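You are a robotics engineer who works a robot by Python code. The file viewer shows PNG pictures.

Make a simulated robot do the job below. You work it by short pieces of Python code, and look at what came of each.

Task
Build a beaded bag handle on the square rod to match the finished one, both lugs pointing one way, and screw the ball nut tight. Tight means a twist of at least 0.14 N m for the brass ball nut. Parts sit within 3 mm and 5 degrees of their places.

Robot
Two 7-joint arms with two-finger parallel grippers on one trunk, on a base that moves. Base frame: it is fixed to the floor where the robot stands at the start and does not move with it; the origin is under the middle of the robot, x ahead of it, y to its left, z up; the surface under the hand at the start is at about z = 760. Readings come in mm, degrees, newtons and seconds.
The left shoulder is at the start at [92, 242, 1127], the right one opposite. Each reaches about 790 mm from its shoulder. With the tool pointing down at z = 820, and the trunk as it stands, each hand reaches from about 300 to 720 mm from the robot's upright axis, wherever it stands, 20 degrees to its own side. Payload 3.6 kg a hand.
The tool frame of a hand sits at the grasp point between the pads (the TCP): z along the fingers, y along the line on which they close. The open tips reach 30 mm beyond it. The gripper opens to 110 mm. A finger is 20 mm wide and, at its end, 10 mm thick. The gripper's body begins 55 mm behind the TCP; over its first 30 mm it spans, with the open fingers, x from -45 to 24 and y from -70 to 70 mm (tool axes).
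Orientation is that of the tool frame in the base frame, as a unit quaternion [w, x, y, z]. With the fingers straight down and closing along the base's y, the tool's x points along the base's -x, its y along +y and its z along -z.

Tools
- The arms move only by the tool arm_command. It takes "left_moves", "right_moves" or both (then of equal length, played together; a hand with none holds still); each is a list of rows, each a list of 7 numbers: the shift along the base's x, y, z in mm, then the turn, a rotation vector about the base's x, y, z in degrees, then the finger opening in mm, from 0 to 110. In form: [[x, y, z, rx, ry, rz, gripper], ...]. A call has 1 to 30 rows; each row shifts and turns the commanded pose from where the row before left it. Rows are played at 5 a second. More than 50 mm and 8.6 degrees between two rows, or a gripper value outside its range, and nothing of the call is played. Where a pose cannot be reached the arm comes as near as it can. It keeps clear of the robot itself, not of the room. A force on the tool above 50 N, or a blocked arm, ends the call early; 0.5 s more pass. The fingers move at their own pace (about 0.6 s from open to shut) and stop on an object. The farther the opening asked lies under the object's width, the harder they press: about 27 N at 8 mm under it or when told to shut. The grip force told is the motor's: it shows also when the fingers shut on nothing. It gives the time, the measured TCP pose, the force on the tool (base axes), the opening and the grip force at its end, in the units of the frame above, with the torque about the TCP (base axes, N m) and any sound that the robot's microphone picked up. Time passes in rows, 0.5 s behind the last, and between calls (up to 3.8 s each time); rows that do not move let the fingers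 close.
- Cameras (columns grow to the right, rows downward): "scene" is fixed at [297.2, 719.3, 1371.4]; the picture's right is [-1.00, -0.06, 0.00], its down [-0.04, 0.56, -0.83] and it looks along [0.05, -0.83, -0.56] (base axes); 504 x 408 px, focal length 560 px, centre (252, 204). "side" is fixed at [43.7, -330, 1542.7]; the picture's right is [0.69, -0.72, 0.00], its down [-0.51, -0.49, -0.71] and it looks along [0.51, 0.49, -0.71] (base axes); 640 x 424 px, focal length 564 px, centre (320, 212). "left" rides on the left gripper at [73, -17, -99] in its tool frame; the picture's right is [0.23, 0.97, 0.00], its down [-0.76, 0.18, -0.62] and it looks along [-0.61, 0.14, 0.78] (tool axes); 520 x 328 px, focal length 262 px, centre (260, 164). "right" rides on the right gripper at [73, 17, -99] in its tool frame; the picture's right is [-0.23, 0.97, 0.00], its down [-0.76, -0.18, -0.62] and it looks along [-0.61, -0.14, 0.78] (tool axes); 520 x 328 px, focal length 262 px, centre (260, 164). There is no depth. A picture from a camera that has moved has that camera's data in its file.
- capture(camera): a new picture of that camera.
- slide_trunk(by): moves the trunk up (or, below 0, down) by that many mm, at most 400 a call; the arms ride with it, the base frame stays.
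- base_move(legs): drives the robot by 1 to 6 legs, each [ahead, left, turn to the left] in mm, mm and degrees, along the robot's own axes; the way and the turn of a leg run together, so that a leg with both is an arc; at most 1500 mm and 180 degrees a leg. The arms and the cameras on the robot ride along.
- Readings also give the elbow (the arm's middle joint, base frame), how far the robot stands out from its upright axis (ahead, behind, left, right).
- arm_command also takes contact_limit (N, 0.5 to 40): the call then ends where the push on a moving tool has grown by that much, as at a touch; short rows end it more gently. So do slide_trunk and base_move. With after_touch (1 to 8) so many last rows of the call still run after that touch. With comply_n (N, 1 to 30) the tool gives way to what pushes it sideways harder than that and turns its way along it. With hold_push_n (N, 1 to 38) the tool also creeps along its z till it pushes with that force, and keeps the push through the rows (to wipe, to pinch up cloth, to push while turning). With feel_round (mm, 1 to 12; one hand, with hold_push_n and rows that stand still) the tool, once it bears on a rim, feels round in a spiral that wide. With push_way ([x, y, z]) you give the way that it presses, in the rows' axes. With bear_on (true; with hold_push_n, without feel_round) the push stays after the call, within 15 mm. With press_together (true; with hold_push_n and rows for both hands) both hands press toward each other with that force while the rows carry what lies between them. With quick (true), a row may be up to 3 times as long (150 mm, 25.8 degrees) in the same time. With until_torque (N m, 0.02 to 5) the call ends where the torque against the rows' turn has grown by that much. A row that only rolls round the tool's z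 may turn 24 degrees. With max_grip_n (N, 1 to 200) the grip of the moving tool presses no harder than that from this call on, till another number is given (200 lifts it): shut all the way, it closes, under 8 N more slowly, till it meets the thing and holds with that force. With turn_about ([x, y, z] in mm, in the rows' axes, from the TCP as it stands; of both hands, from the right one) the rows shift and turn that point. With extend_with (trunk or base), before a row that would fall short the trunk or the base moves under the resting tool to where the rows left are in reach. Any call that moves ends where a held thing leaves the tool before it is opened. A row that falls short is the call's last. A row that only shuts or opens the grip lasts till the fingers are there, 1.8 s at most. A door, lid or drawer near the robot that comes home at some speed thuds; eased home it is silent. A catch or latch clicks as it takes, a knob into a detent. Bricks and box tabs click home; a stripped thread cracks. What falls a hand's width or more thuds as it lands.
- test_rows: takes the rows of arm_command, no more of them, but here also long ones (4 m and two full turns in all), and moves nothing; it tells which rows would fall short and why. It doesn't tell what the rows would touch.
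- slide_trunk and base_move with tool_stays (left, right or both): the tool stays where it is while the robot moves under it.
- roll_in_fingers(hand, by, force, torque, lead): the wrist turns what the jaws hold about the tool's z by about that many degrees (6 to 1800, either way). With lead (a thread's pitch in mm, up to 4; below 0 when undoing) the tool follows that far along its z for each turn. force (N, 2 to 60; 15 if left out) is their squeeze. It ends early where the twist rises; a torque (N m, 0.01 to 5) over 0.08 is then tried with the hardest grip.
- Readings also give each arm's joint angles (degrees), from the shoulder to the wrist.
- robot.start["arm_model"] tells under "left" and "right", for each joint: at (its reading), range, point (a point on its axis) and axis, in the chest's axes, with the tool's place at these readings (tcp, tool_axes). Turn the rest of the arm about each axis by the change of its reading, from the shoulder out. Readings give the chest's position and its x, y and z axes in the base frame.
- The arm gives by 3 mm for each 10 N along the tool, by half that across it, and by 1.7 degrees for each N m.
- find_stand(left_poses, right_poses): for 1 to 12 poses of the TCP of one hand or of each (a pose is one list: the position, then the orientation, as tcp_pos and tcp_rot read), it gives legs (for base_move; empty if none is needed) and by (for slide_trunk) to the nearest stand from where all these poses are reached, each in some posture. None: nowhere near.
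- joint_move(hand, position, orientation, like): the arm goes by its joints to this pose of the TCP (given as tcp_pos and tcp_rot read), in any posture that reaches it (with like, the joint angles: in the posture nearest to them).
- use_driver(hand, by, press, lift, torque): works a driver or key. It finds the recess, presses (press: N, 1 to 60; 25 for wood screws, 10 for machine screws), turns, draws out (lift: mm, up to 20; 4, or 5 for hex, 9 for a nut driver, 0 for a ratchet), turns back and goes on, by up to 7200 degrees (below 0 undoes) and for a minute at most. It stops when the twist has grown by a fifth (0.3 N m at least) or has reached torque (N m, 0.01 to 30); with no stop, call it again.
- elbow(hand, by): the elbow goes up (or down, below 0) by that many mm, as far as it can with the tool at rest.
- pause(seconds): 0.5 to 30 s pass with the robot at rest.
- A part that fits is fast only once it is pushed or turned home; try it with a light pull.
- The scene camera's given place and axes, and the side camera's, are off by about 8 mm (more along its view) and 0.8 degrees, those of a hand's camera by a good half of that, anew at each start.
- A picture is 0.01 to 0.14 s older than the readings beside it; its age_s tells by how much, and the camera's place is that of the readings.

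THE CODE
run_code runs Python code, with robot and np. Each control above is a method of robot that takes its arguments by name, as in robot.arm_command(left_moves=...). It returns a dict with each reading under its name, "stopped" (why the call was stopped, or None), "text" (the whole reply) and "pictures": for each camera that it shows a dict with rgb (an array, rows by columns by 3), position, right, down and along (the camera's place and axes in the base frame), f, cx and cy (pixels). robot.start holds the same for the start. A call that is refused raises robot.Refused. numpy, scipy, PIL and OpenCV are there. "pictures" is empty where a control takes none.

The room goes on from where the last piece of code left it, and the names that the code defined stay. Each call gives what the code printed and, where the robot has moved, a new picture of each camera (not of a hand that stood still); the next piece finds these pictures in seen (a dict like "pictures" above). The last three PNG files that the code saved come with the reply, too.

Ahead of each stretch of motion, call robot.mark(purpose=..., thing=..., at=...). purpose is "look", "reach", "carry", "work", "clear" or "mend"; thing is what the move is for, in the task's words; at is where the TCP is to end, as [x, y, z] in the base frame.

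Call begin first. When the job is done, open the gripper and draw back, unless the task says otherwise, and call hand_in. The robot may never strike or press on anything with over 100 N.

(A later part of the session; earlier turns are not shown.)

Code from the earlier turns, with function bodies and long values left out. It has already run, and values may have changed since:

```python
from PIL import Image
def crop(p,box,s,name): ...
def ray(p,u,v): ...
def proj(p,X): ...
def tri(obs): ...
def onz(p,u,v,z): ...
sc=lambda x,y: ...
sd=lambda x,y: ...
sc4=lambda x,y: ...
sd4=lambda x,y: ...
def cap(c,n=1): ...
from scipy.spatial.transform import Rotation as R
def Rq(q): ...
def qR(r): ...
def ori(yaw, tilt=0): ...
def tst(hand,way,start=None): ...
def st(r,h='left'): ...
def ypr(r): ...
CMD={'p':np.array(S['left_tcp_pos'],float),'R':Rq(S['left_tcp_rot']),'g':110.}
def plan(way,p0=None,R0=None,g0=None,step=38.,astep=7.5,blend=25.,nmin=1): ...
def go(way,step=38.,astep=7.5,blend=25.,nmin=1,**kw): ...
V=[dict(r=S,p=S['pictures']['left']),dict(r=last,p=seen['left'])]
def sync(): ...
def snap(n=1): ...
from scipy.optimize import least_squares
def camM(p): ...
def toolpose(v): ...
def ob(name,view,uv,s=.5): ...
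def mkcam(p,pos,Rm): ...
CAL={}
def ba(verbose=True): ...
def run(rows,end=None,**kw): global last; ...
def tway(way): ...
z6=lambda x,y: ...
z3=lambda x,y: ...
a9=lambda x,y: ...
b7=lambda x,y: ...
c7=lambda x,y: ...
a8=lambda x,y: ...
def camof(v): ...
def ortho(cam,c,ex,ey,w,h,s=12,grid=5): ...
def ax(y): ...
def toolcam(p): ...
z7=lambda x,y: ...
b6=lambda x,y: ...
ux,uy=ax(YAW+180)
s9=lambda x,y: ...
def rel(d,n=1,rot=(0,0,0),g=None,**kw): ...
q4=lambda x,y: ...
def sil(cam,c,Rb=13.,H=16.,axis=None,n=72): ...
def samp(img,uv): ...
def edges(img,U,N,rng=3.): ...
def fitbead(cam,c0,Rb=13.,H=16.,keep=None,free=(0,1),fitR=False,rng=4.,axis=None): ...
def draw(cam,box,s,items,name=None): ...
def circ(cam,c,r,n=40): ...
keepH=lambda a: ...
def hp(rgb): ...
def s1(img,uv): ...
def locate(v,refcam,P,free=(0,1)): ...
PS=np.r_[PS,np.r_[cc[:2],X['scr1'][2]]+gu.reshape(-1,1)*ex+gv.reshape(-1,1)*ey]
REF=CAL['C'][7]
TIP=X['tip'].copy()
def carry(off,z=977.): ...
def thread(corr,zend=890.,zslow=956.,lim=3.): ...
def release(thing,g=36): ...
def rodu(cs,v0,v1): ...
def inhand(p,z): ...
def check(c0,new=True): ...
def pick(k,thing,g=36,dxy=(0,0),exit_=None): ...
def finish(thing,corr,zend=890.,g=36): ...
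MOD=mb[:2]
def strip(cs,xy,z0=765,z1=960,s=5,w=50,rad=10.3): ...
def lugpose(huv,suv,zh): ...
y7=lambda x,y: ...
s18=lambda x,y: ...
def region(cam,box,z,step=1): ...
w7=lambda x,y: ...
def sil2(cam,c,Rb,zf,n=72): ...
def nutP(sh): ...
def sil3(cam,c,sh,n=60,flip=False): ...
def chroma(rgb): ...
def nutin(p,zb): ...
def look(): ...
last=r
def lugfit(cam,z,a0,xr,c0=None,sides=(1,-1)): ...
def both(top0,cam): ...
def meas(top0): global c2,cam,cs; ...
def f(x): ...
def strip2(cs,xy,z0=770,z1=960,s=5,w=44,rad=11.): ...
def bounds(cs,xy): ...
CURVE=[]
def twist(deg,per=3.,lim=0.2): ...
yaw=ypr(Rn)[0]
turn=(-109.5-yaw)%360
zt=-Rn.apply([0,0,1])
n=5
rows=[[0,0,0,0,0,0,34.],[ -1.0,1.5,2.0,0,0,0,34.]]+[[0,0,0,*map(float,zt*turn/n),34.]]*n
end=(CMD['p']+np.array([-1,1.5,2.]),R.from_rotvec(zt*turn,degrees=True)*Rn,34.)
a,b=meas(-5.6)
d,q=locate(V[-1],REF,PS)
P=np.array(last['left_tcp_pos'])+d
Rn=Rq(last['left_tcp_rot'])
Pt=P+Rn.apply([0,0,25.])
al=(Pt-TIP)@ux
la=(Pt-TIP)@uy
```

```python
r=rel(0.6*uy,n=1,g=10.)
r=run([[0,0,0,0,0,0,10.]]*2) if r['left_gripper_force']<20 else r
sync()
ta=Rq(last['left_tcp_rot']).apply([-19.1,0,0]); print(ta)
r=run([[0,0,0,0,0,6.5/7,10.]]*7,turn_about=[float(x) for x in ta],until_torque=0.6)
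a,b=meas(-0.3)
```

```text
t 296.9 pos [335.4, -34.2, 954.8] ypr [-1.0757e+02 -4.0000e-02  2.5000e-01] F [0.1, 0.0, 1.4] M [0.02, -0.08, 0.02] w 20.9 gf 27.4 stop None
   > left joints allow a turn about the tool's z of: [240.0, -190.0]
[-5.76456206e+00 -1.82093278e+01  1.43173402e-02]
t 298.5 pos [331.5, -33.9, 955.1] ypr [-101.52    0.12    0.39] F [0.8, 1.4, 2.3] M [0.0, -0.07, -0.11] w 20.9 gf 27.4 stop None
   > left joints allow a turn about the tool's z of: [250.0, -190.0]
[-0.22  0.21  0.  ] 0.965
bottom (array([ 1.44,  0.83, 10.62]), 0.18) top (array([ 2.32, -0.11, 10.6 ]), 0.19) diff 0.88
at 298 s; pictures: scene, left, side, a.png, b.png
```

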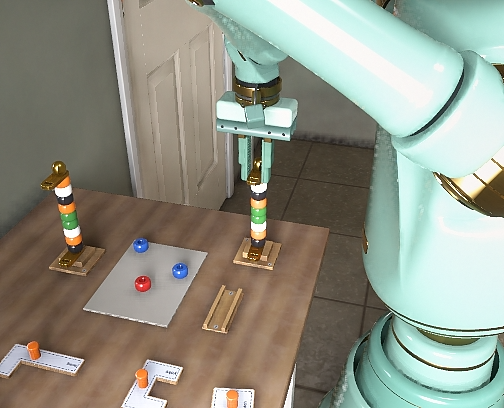

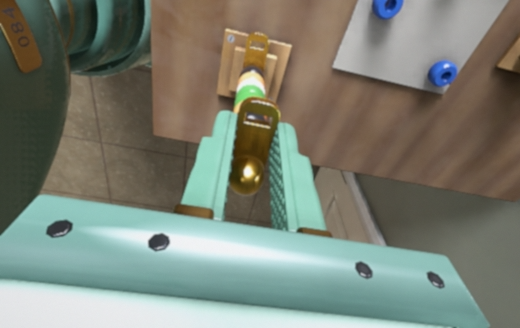

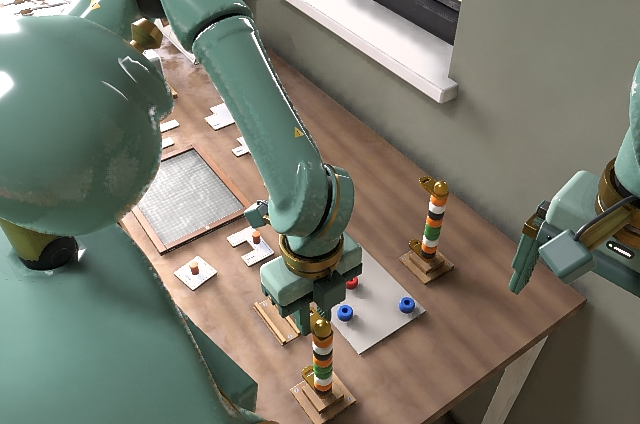

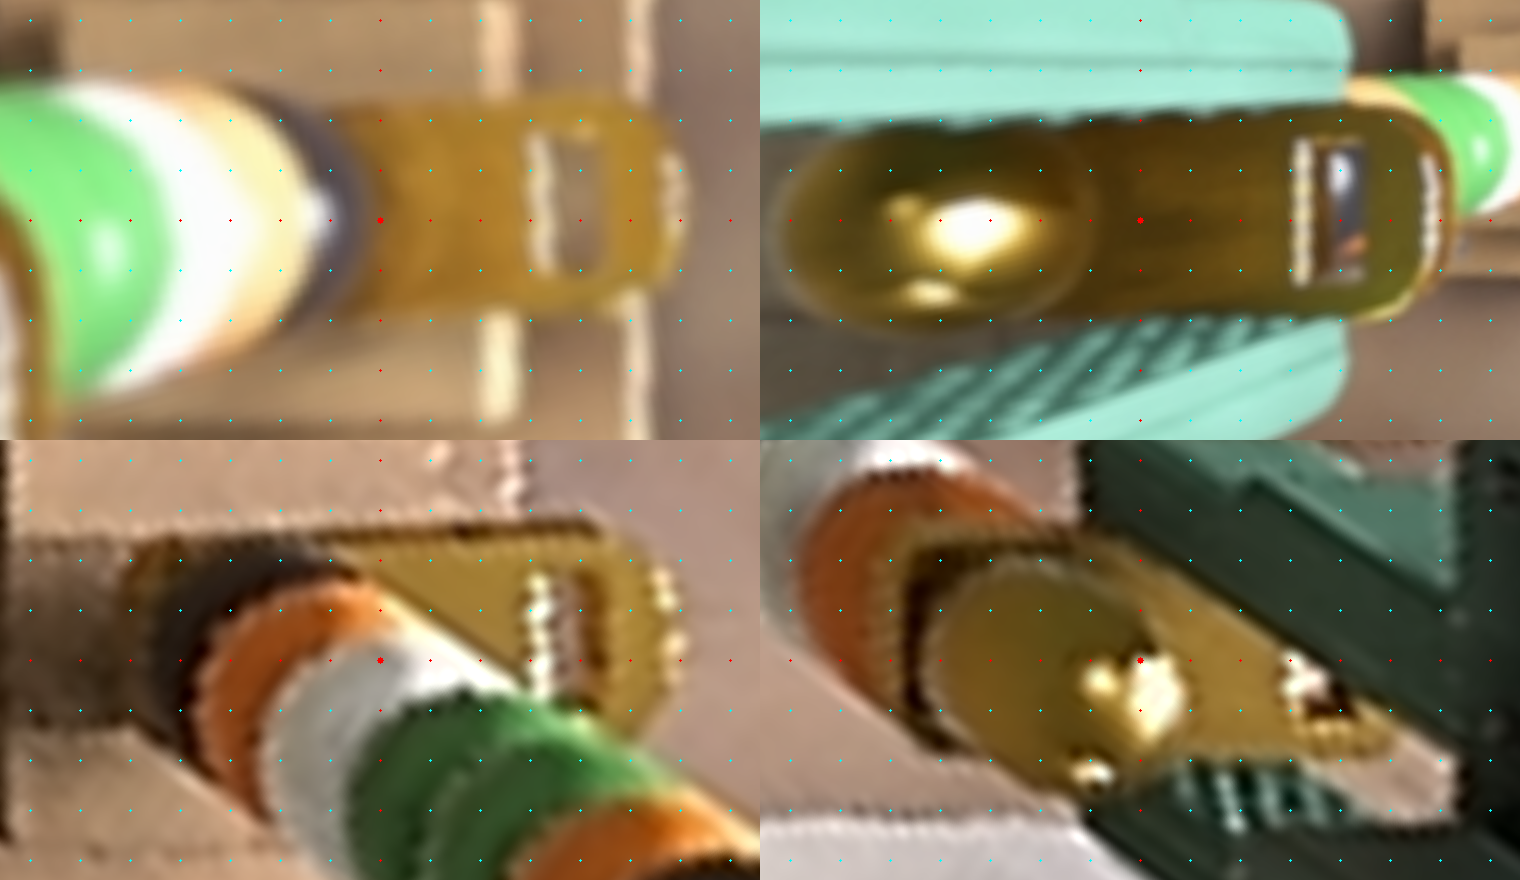

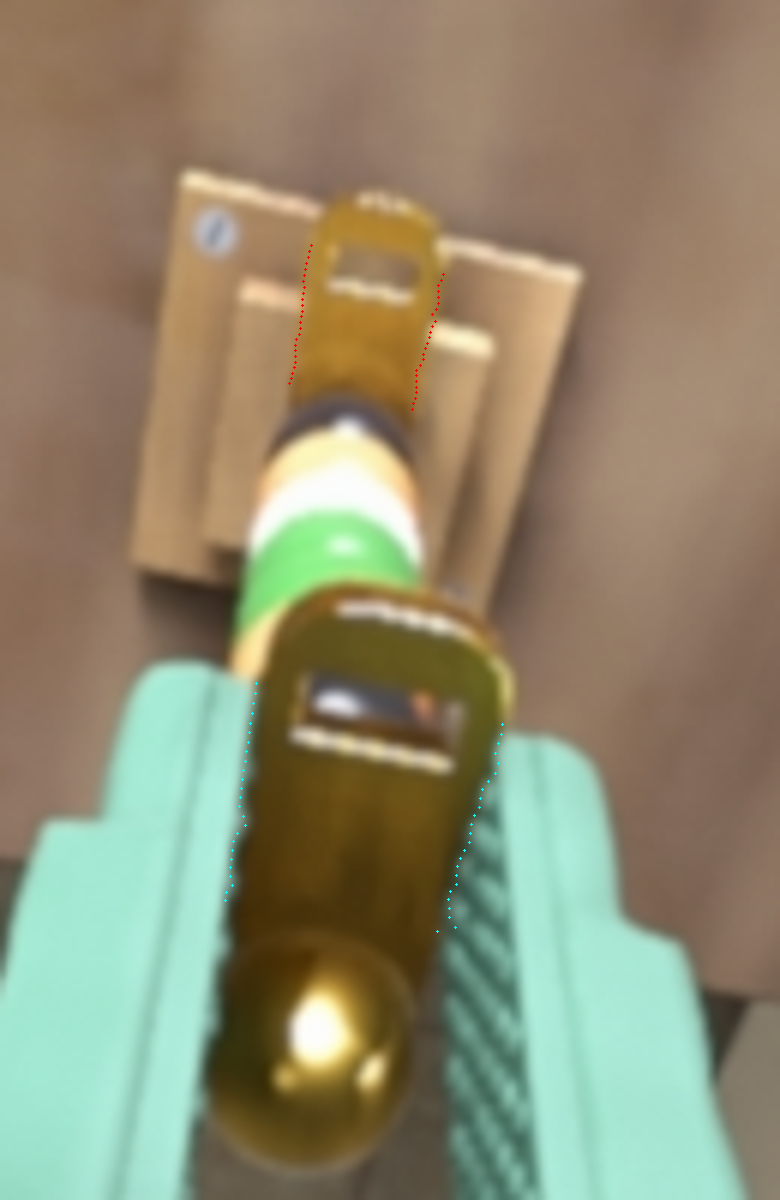

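```python
robot.mark(purpose="clear", thing="top lug", at=[331.5,-33.9,957.0])
sync()
r=run([[0,0,0,0,0,0,40.],[0,0,2.,0,0,0,40.]],(CMD['p']+np.array([0,0,2.]),CMD['R'],40.))
a,b=meas(0.)
```

```text
t 299.3 pos [332.2, -34.3, 956.6] ypr [-1.0087e+02  6.0000e-02 -2.5000e-01] F [0.4, 0.2, 0.9] M [0.0, -0.01, -0.01] w 40.2 gf 0.0 stop None
   > left joints allow a turn about the tool's z of: [250.0, -190.0]
[-0.68  0.42  0.  ] 0.973
bottom (array([ 1.77,  0.43, 10.78]), 0.18) top (array([-0.45,  0.82, 10.73]), 0.09) diff -2.22
at 299 s; pictures: scene, left, side, a.png, b.png
```

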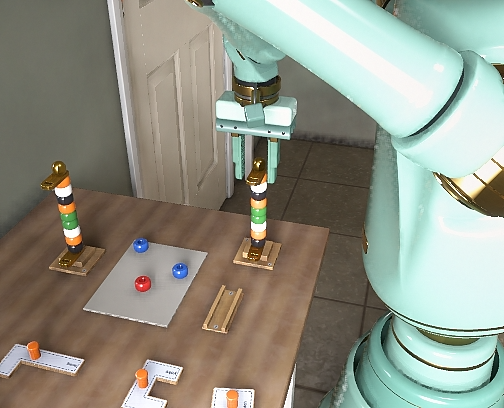

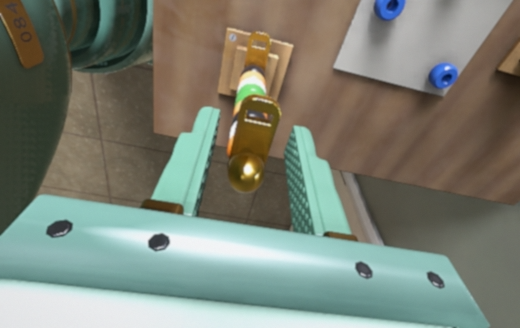

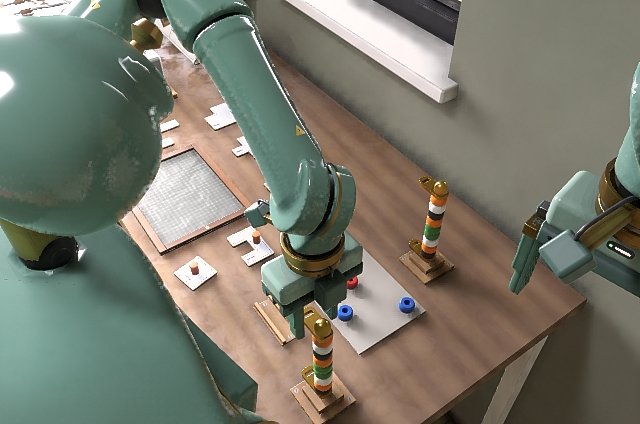

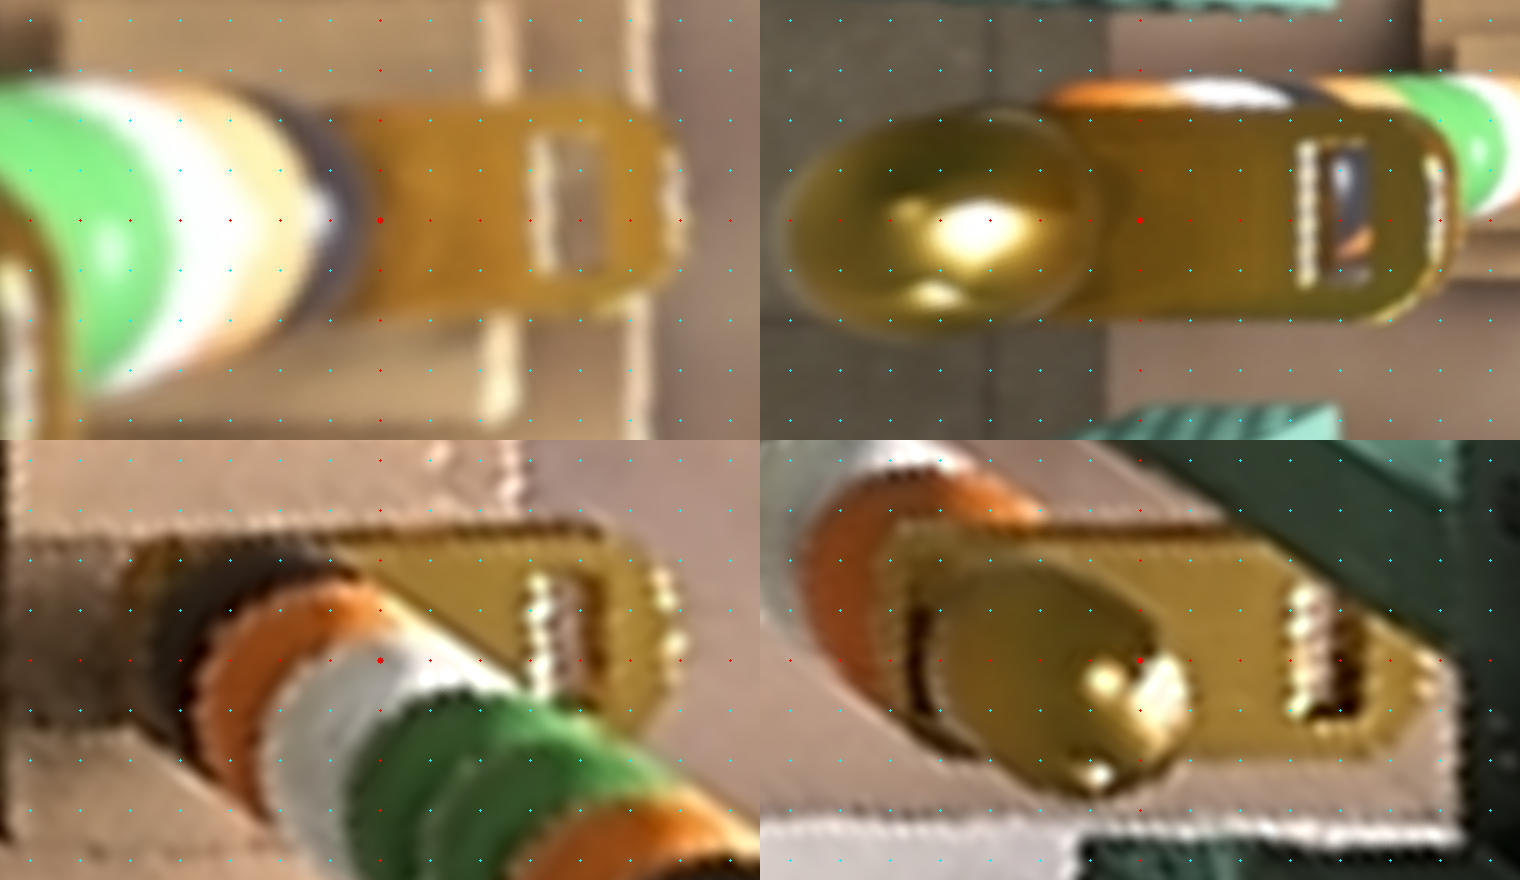

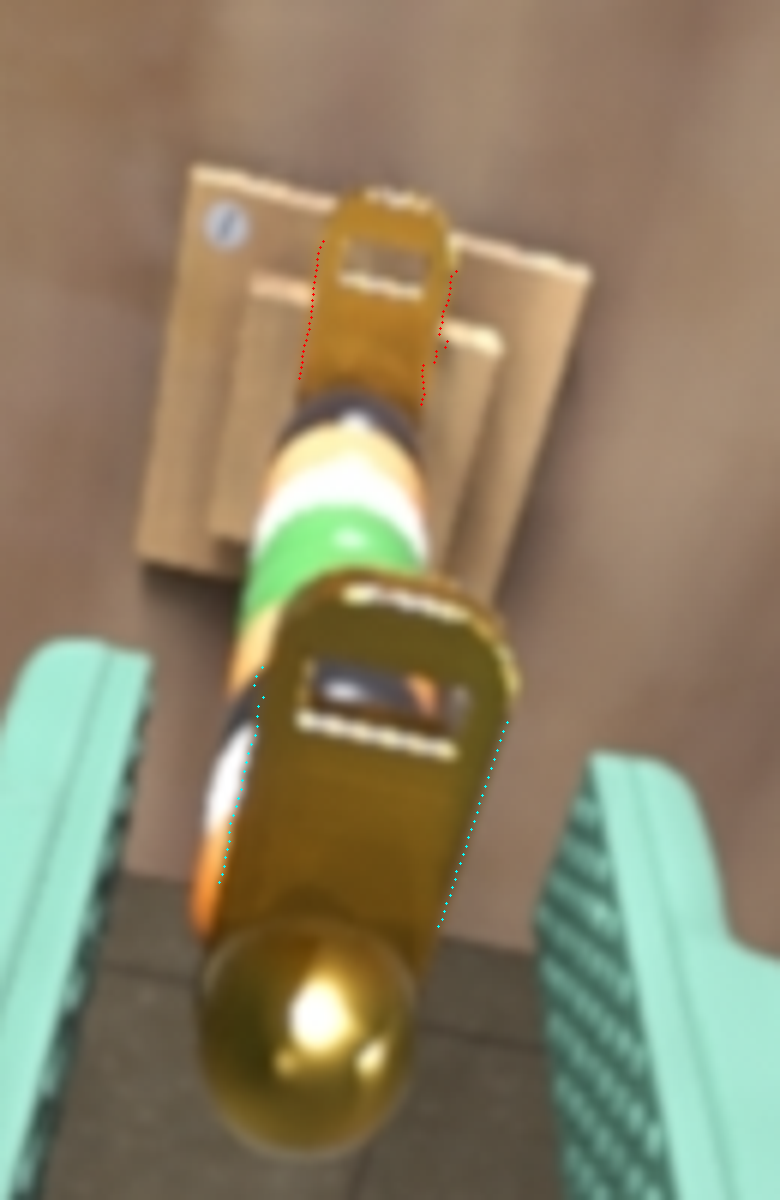

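```python
goal=np.array([350.,70.,1050.])
robot.mark(purpose="clear", thing="beaded bag handle", at=[float(x) for x in goal])
way=[(np.array([333.,-31.,1010.]),ori(-101,0),60.),(goal,ori(-101,0),90.)]
rows,end=plan(way,step=30.,blend=18.)
print(np.round(rows,1))
t=robot.test_rows(left_moves=rows); print(t['text'][:400])
if 'short' not in t['text'].split('\n')[0].replace('none falls short','').replace('no row falls short','') or True:
    pass
```

```text
[[ 0.4  0.7 13.6 -0.   0.1  0.1 45.1]
 [ 0.9  2.2 26.6 -0.   0.2  0.3 55.4]
 [ 2.6 14.  17.9 -0.   0.1  0.1 64.1]
 [ 4.1 24.6 10.2  0.   0.   0.  71.5]
 [ 4.2 24.9  9.9  0.   0.   0.  78.9]
 [ 4.2 24.9  9.9  0.   0.   0.  86.3]
 [ 2.1 12.5  4.9  0.   0.   0.  90. ]]
every row is in reach
at 299 s; pictures: scene, side
```

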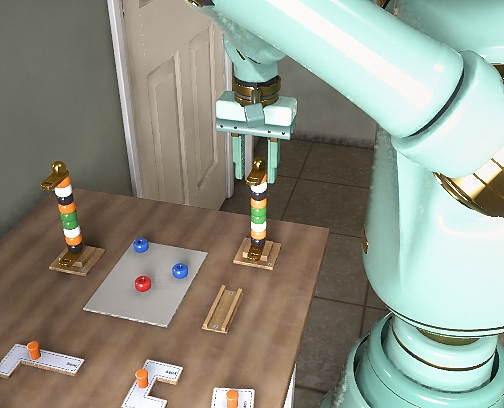

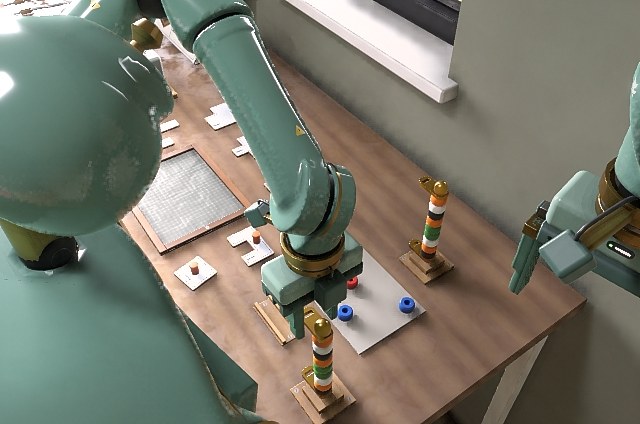

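```python
r=run(rows,end)
cs=dict(CAL['C']['side']); cs['rgb']=cap('side',8)['rgb']; c2=dict(CAL['C']['scene']); c2['rgb']=cap('scene',8)['rgb']
A=[np.array(crop(c2,bx,6,'a.png')) for bx in ((30,150,115,285),(218,145,303,280))]
Image.fromarray(np.hstack(A)).save('a.png')
B=[np.array(crop(cs,bx,6,'b.png')) for bx in ((388,165,473,295),(282,294,367,424))]
Image.fromarray(np.hstack(B)).save('b.png')
ims=[]
for cm,nm in ((c2,'scene'),(cs,'side')):
    for xy,w in ((np.array(MOD)[:2],'model'),(TIP[:2],'built')):
        o,l,im=bounds(cm,xy); print(nm,w,o,l); ims.append(im)
Image.fromarray(np.hstack(ims).astype(np.uint8)).save('c.png')
```

```text
t 301.1 pos [351.3, 70.5, 1051.9] ypr [-100.62   -0.13   -0.56] F [0.1, -0.3, 0.3] M [0.01, -0.01, 0.0] w 90.1 gf 0.1 stop None
   > left joints allow a turn about the tool's z of: [230.0, -190.0]
scene model [np.float64(799.9), np.float64(815.3), np.float64(831.5), np.float64(861.5), np.float64(879.5), np.float64(894.9), np.float64(911.5)] [np.float64(0.1), np.float64(0.1), np.float64(-1.0), np.float64(-0.1)]
scene built [np.float64(794.7), np.float64(815.7), np.float64(831.9), np.float64(860.1), np.float64(877.5), np.float64(892.9), np.float64(907.7)] [np.float64(0.6), np.float64(0.4), np.float64(0.2), np.float64(0.2)]
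side model [np.float64(799.1), np.float64(815.5), np.float64(831.7), np.float64(863.1), np.float64(879.9), np.float64(895.3), np.float64(911.5)] [np.float64(0.6), np.float64(0.1), np.float64(-0.3), np.float64(0.4)]
side built [np.float64(795.7), np.float64(810.7), np.float64(828.5), np.float64(860.3), np.float64(877.7), np.float64(892.3), np.float64(909.3)] [np.float64(1.0), np.float64(1.4), np.float64(1.5), np.float64(0.3)]
at 301 s; pictures: scene, left, side, a.png, b.png, c.png
```

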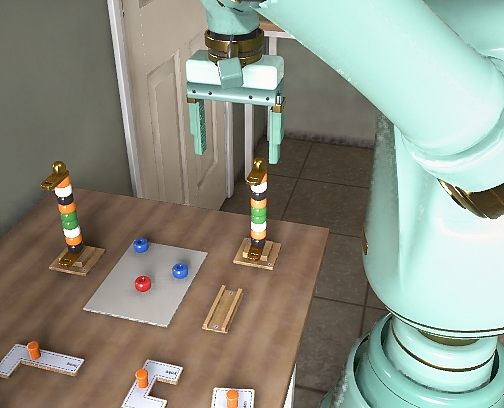

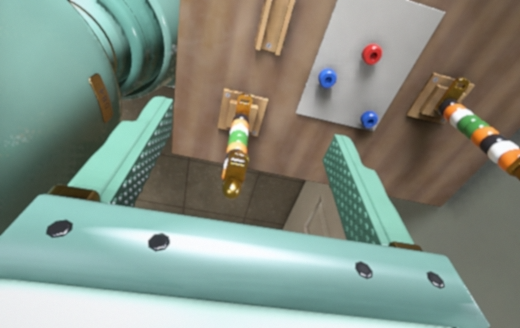

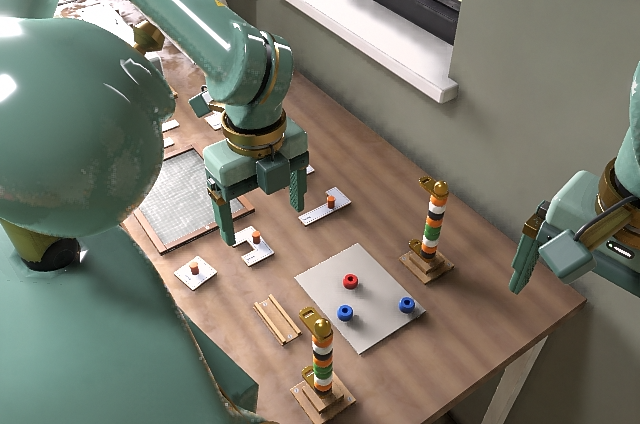

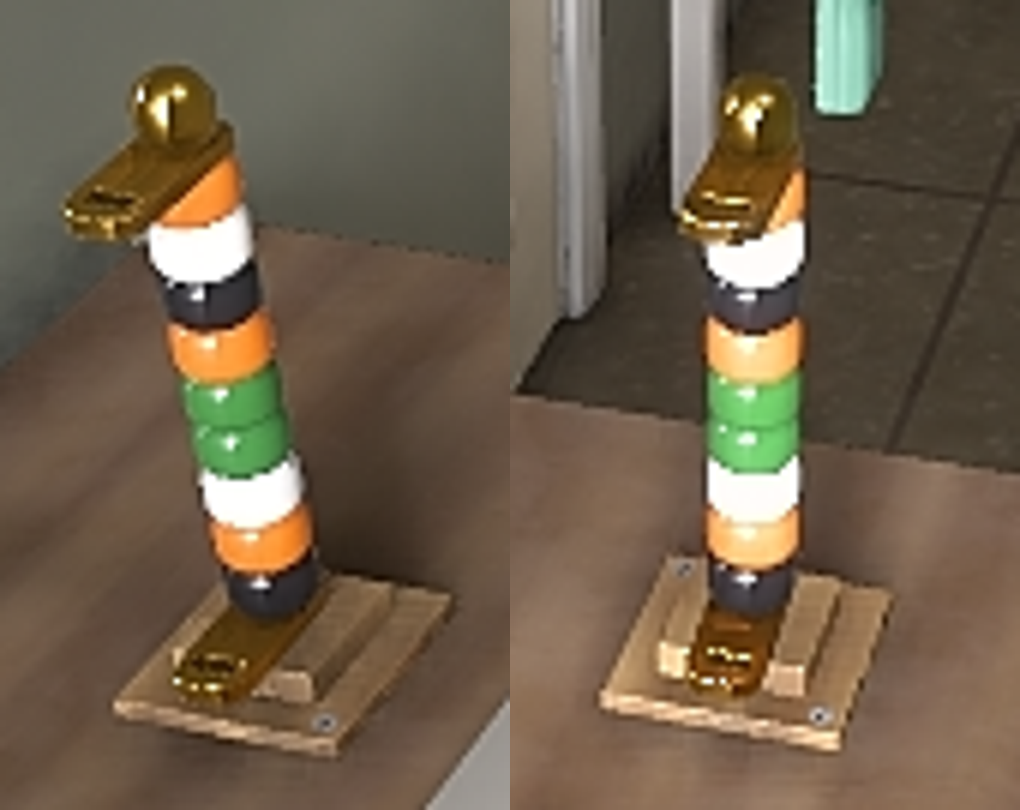

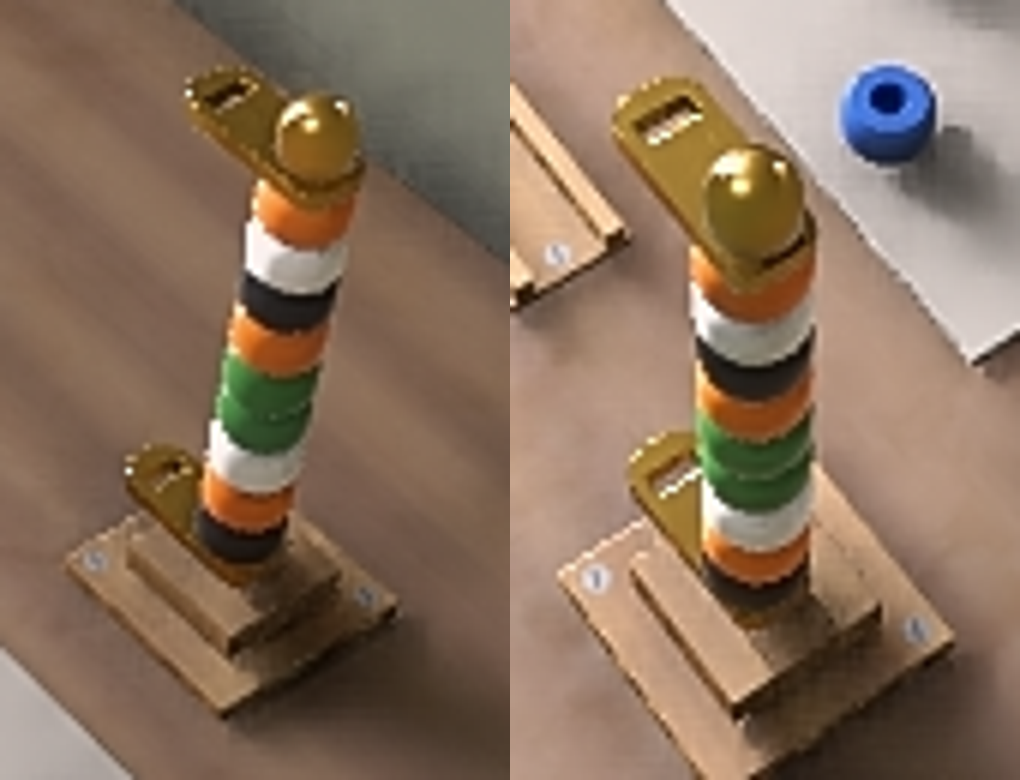

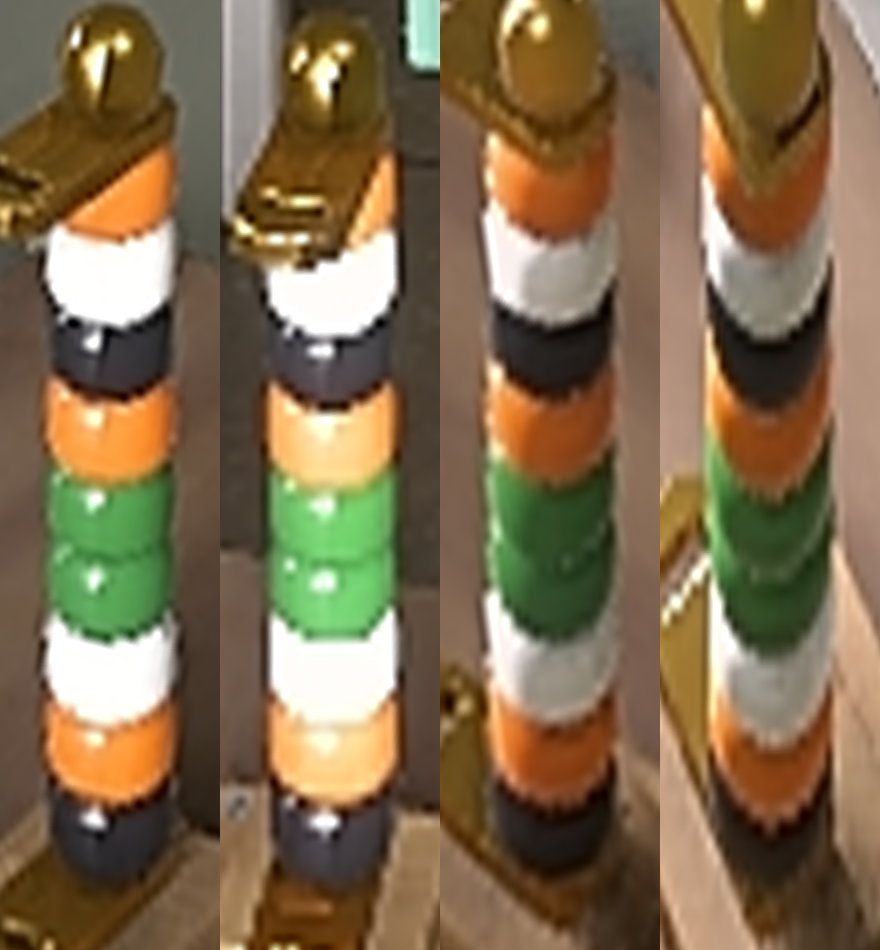

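```python
def ballfit(cams,x0,angs):
    x=np.r_[x0,10.]
    def ring(cm,x,an):
        v=x[:3]-cm['position']; v/=np.linalg.norm(v)
        up=np.array([0,0,1.])-v*v[2]; up/=np.linalg.norm(up); rt=np.cross(v,up)
        return x[:3]+x[3]*(np.outer(np.cos(an),up)+np.outer(np.sin(an),rt))
    for it in range(4):
        D=[]
        for cm,an in zip(cams,angs):
            U=proj(cm,ring(cm,x,an)); c=proj(cm,x[None,:3])[0]; N=U-c; N/=np.linalg.norm(N,axis=1)[:,None]
            E,g=edges(cm['rgb'].astype(float),U,N,2.0 if it<2 else 1.2); D.append((cm,an,E,N))
        f=lambda x:np.r_[np.concatenate([((proj(cm,ring(cm,x,an))-E)*N).sum(1) for cm,an,E,N in D]),(x[3]-10)*3]
        s=least_squares(f,x,loss='cauchy',f_scale=.3); x=s.x
    return x.round(2),round(float(np.median(np.abs(s.fun))),2),D
an=np.radians(np.linspace(-100,100,30)); an2=np.radians(np.linspace(-40,100,24))
out=[]
for nm,xy in (('model',np.array(MOD)[:2]),('built',TIP[:2])):
    x,e,D=ballfit((c2,cs),np.r_[xy,940.],(an,an2)); print(nm,x,e,'stand',np.round(xy,1))
    for cm,_,E,N in D:
        c=proj(cm,x[None,:3])[0]; bx=(int(c[0])-18,int(c[1])-14,int(c[0])+18,int(c[1])+22)
        draw(cm,bx,10,[(E,(255,0,0))],'b.png'); out.append(np.array(Image.open('b.png').convert('RGB')))
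Image.fromarray(np.hstack(out)).save('b.png')
s0=robot.start['pictures']
Image.fromarray(np.hstack([s0['scene']['rgb'],c2['rgb']])).save('a.png')
Image.fromarray(np.hstack([s0['side']['rgb'],cs['rgb']])).save('c.png')
```

```text
model [635.59 -15.44 942.41  10.01] 0.21 stand [636.2 -14.9]
built [328.54 -52.51 940.58   9.92] 0.25 stand [328.3 -52.7]
at 301 s; pictures: b.png, a.png, c.png
```

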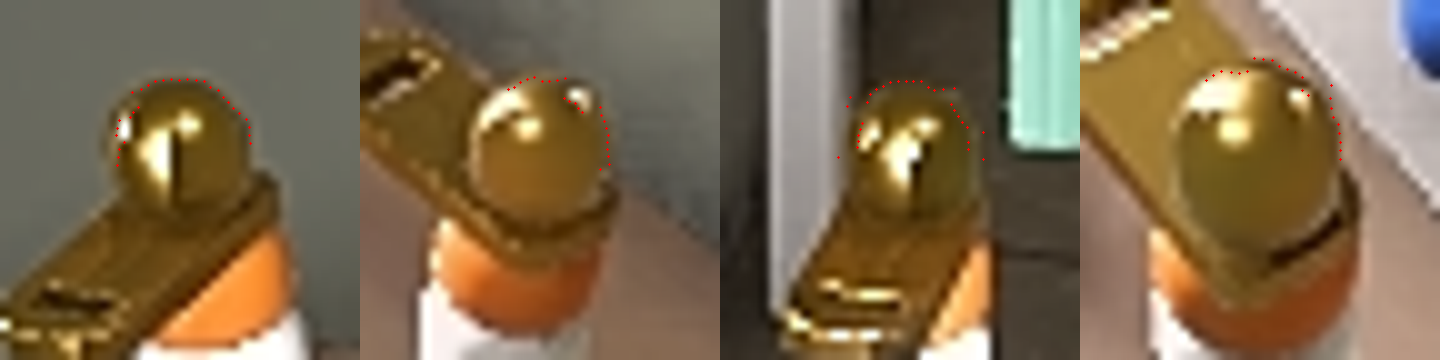

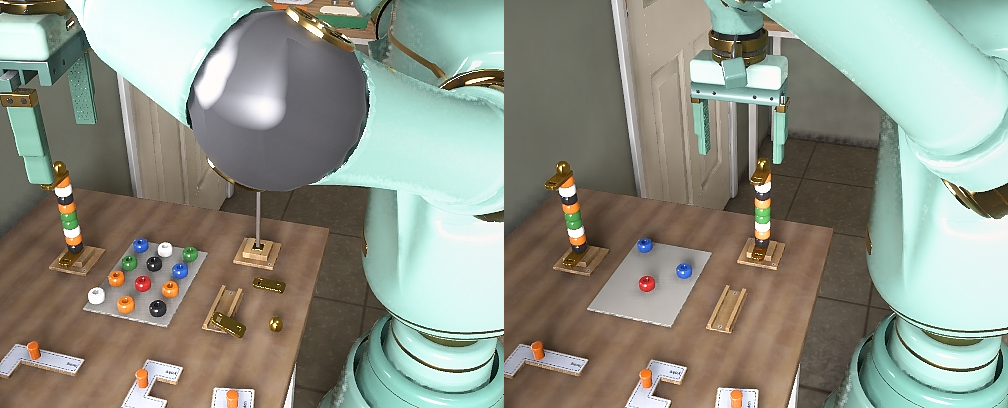

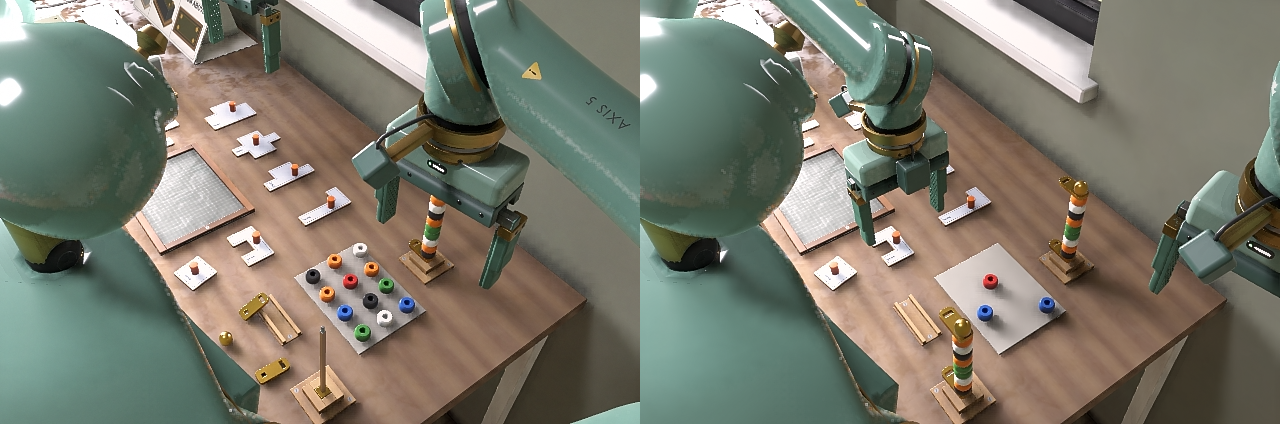

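Request:
hand_in()

```text
Handed in.
```

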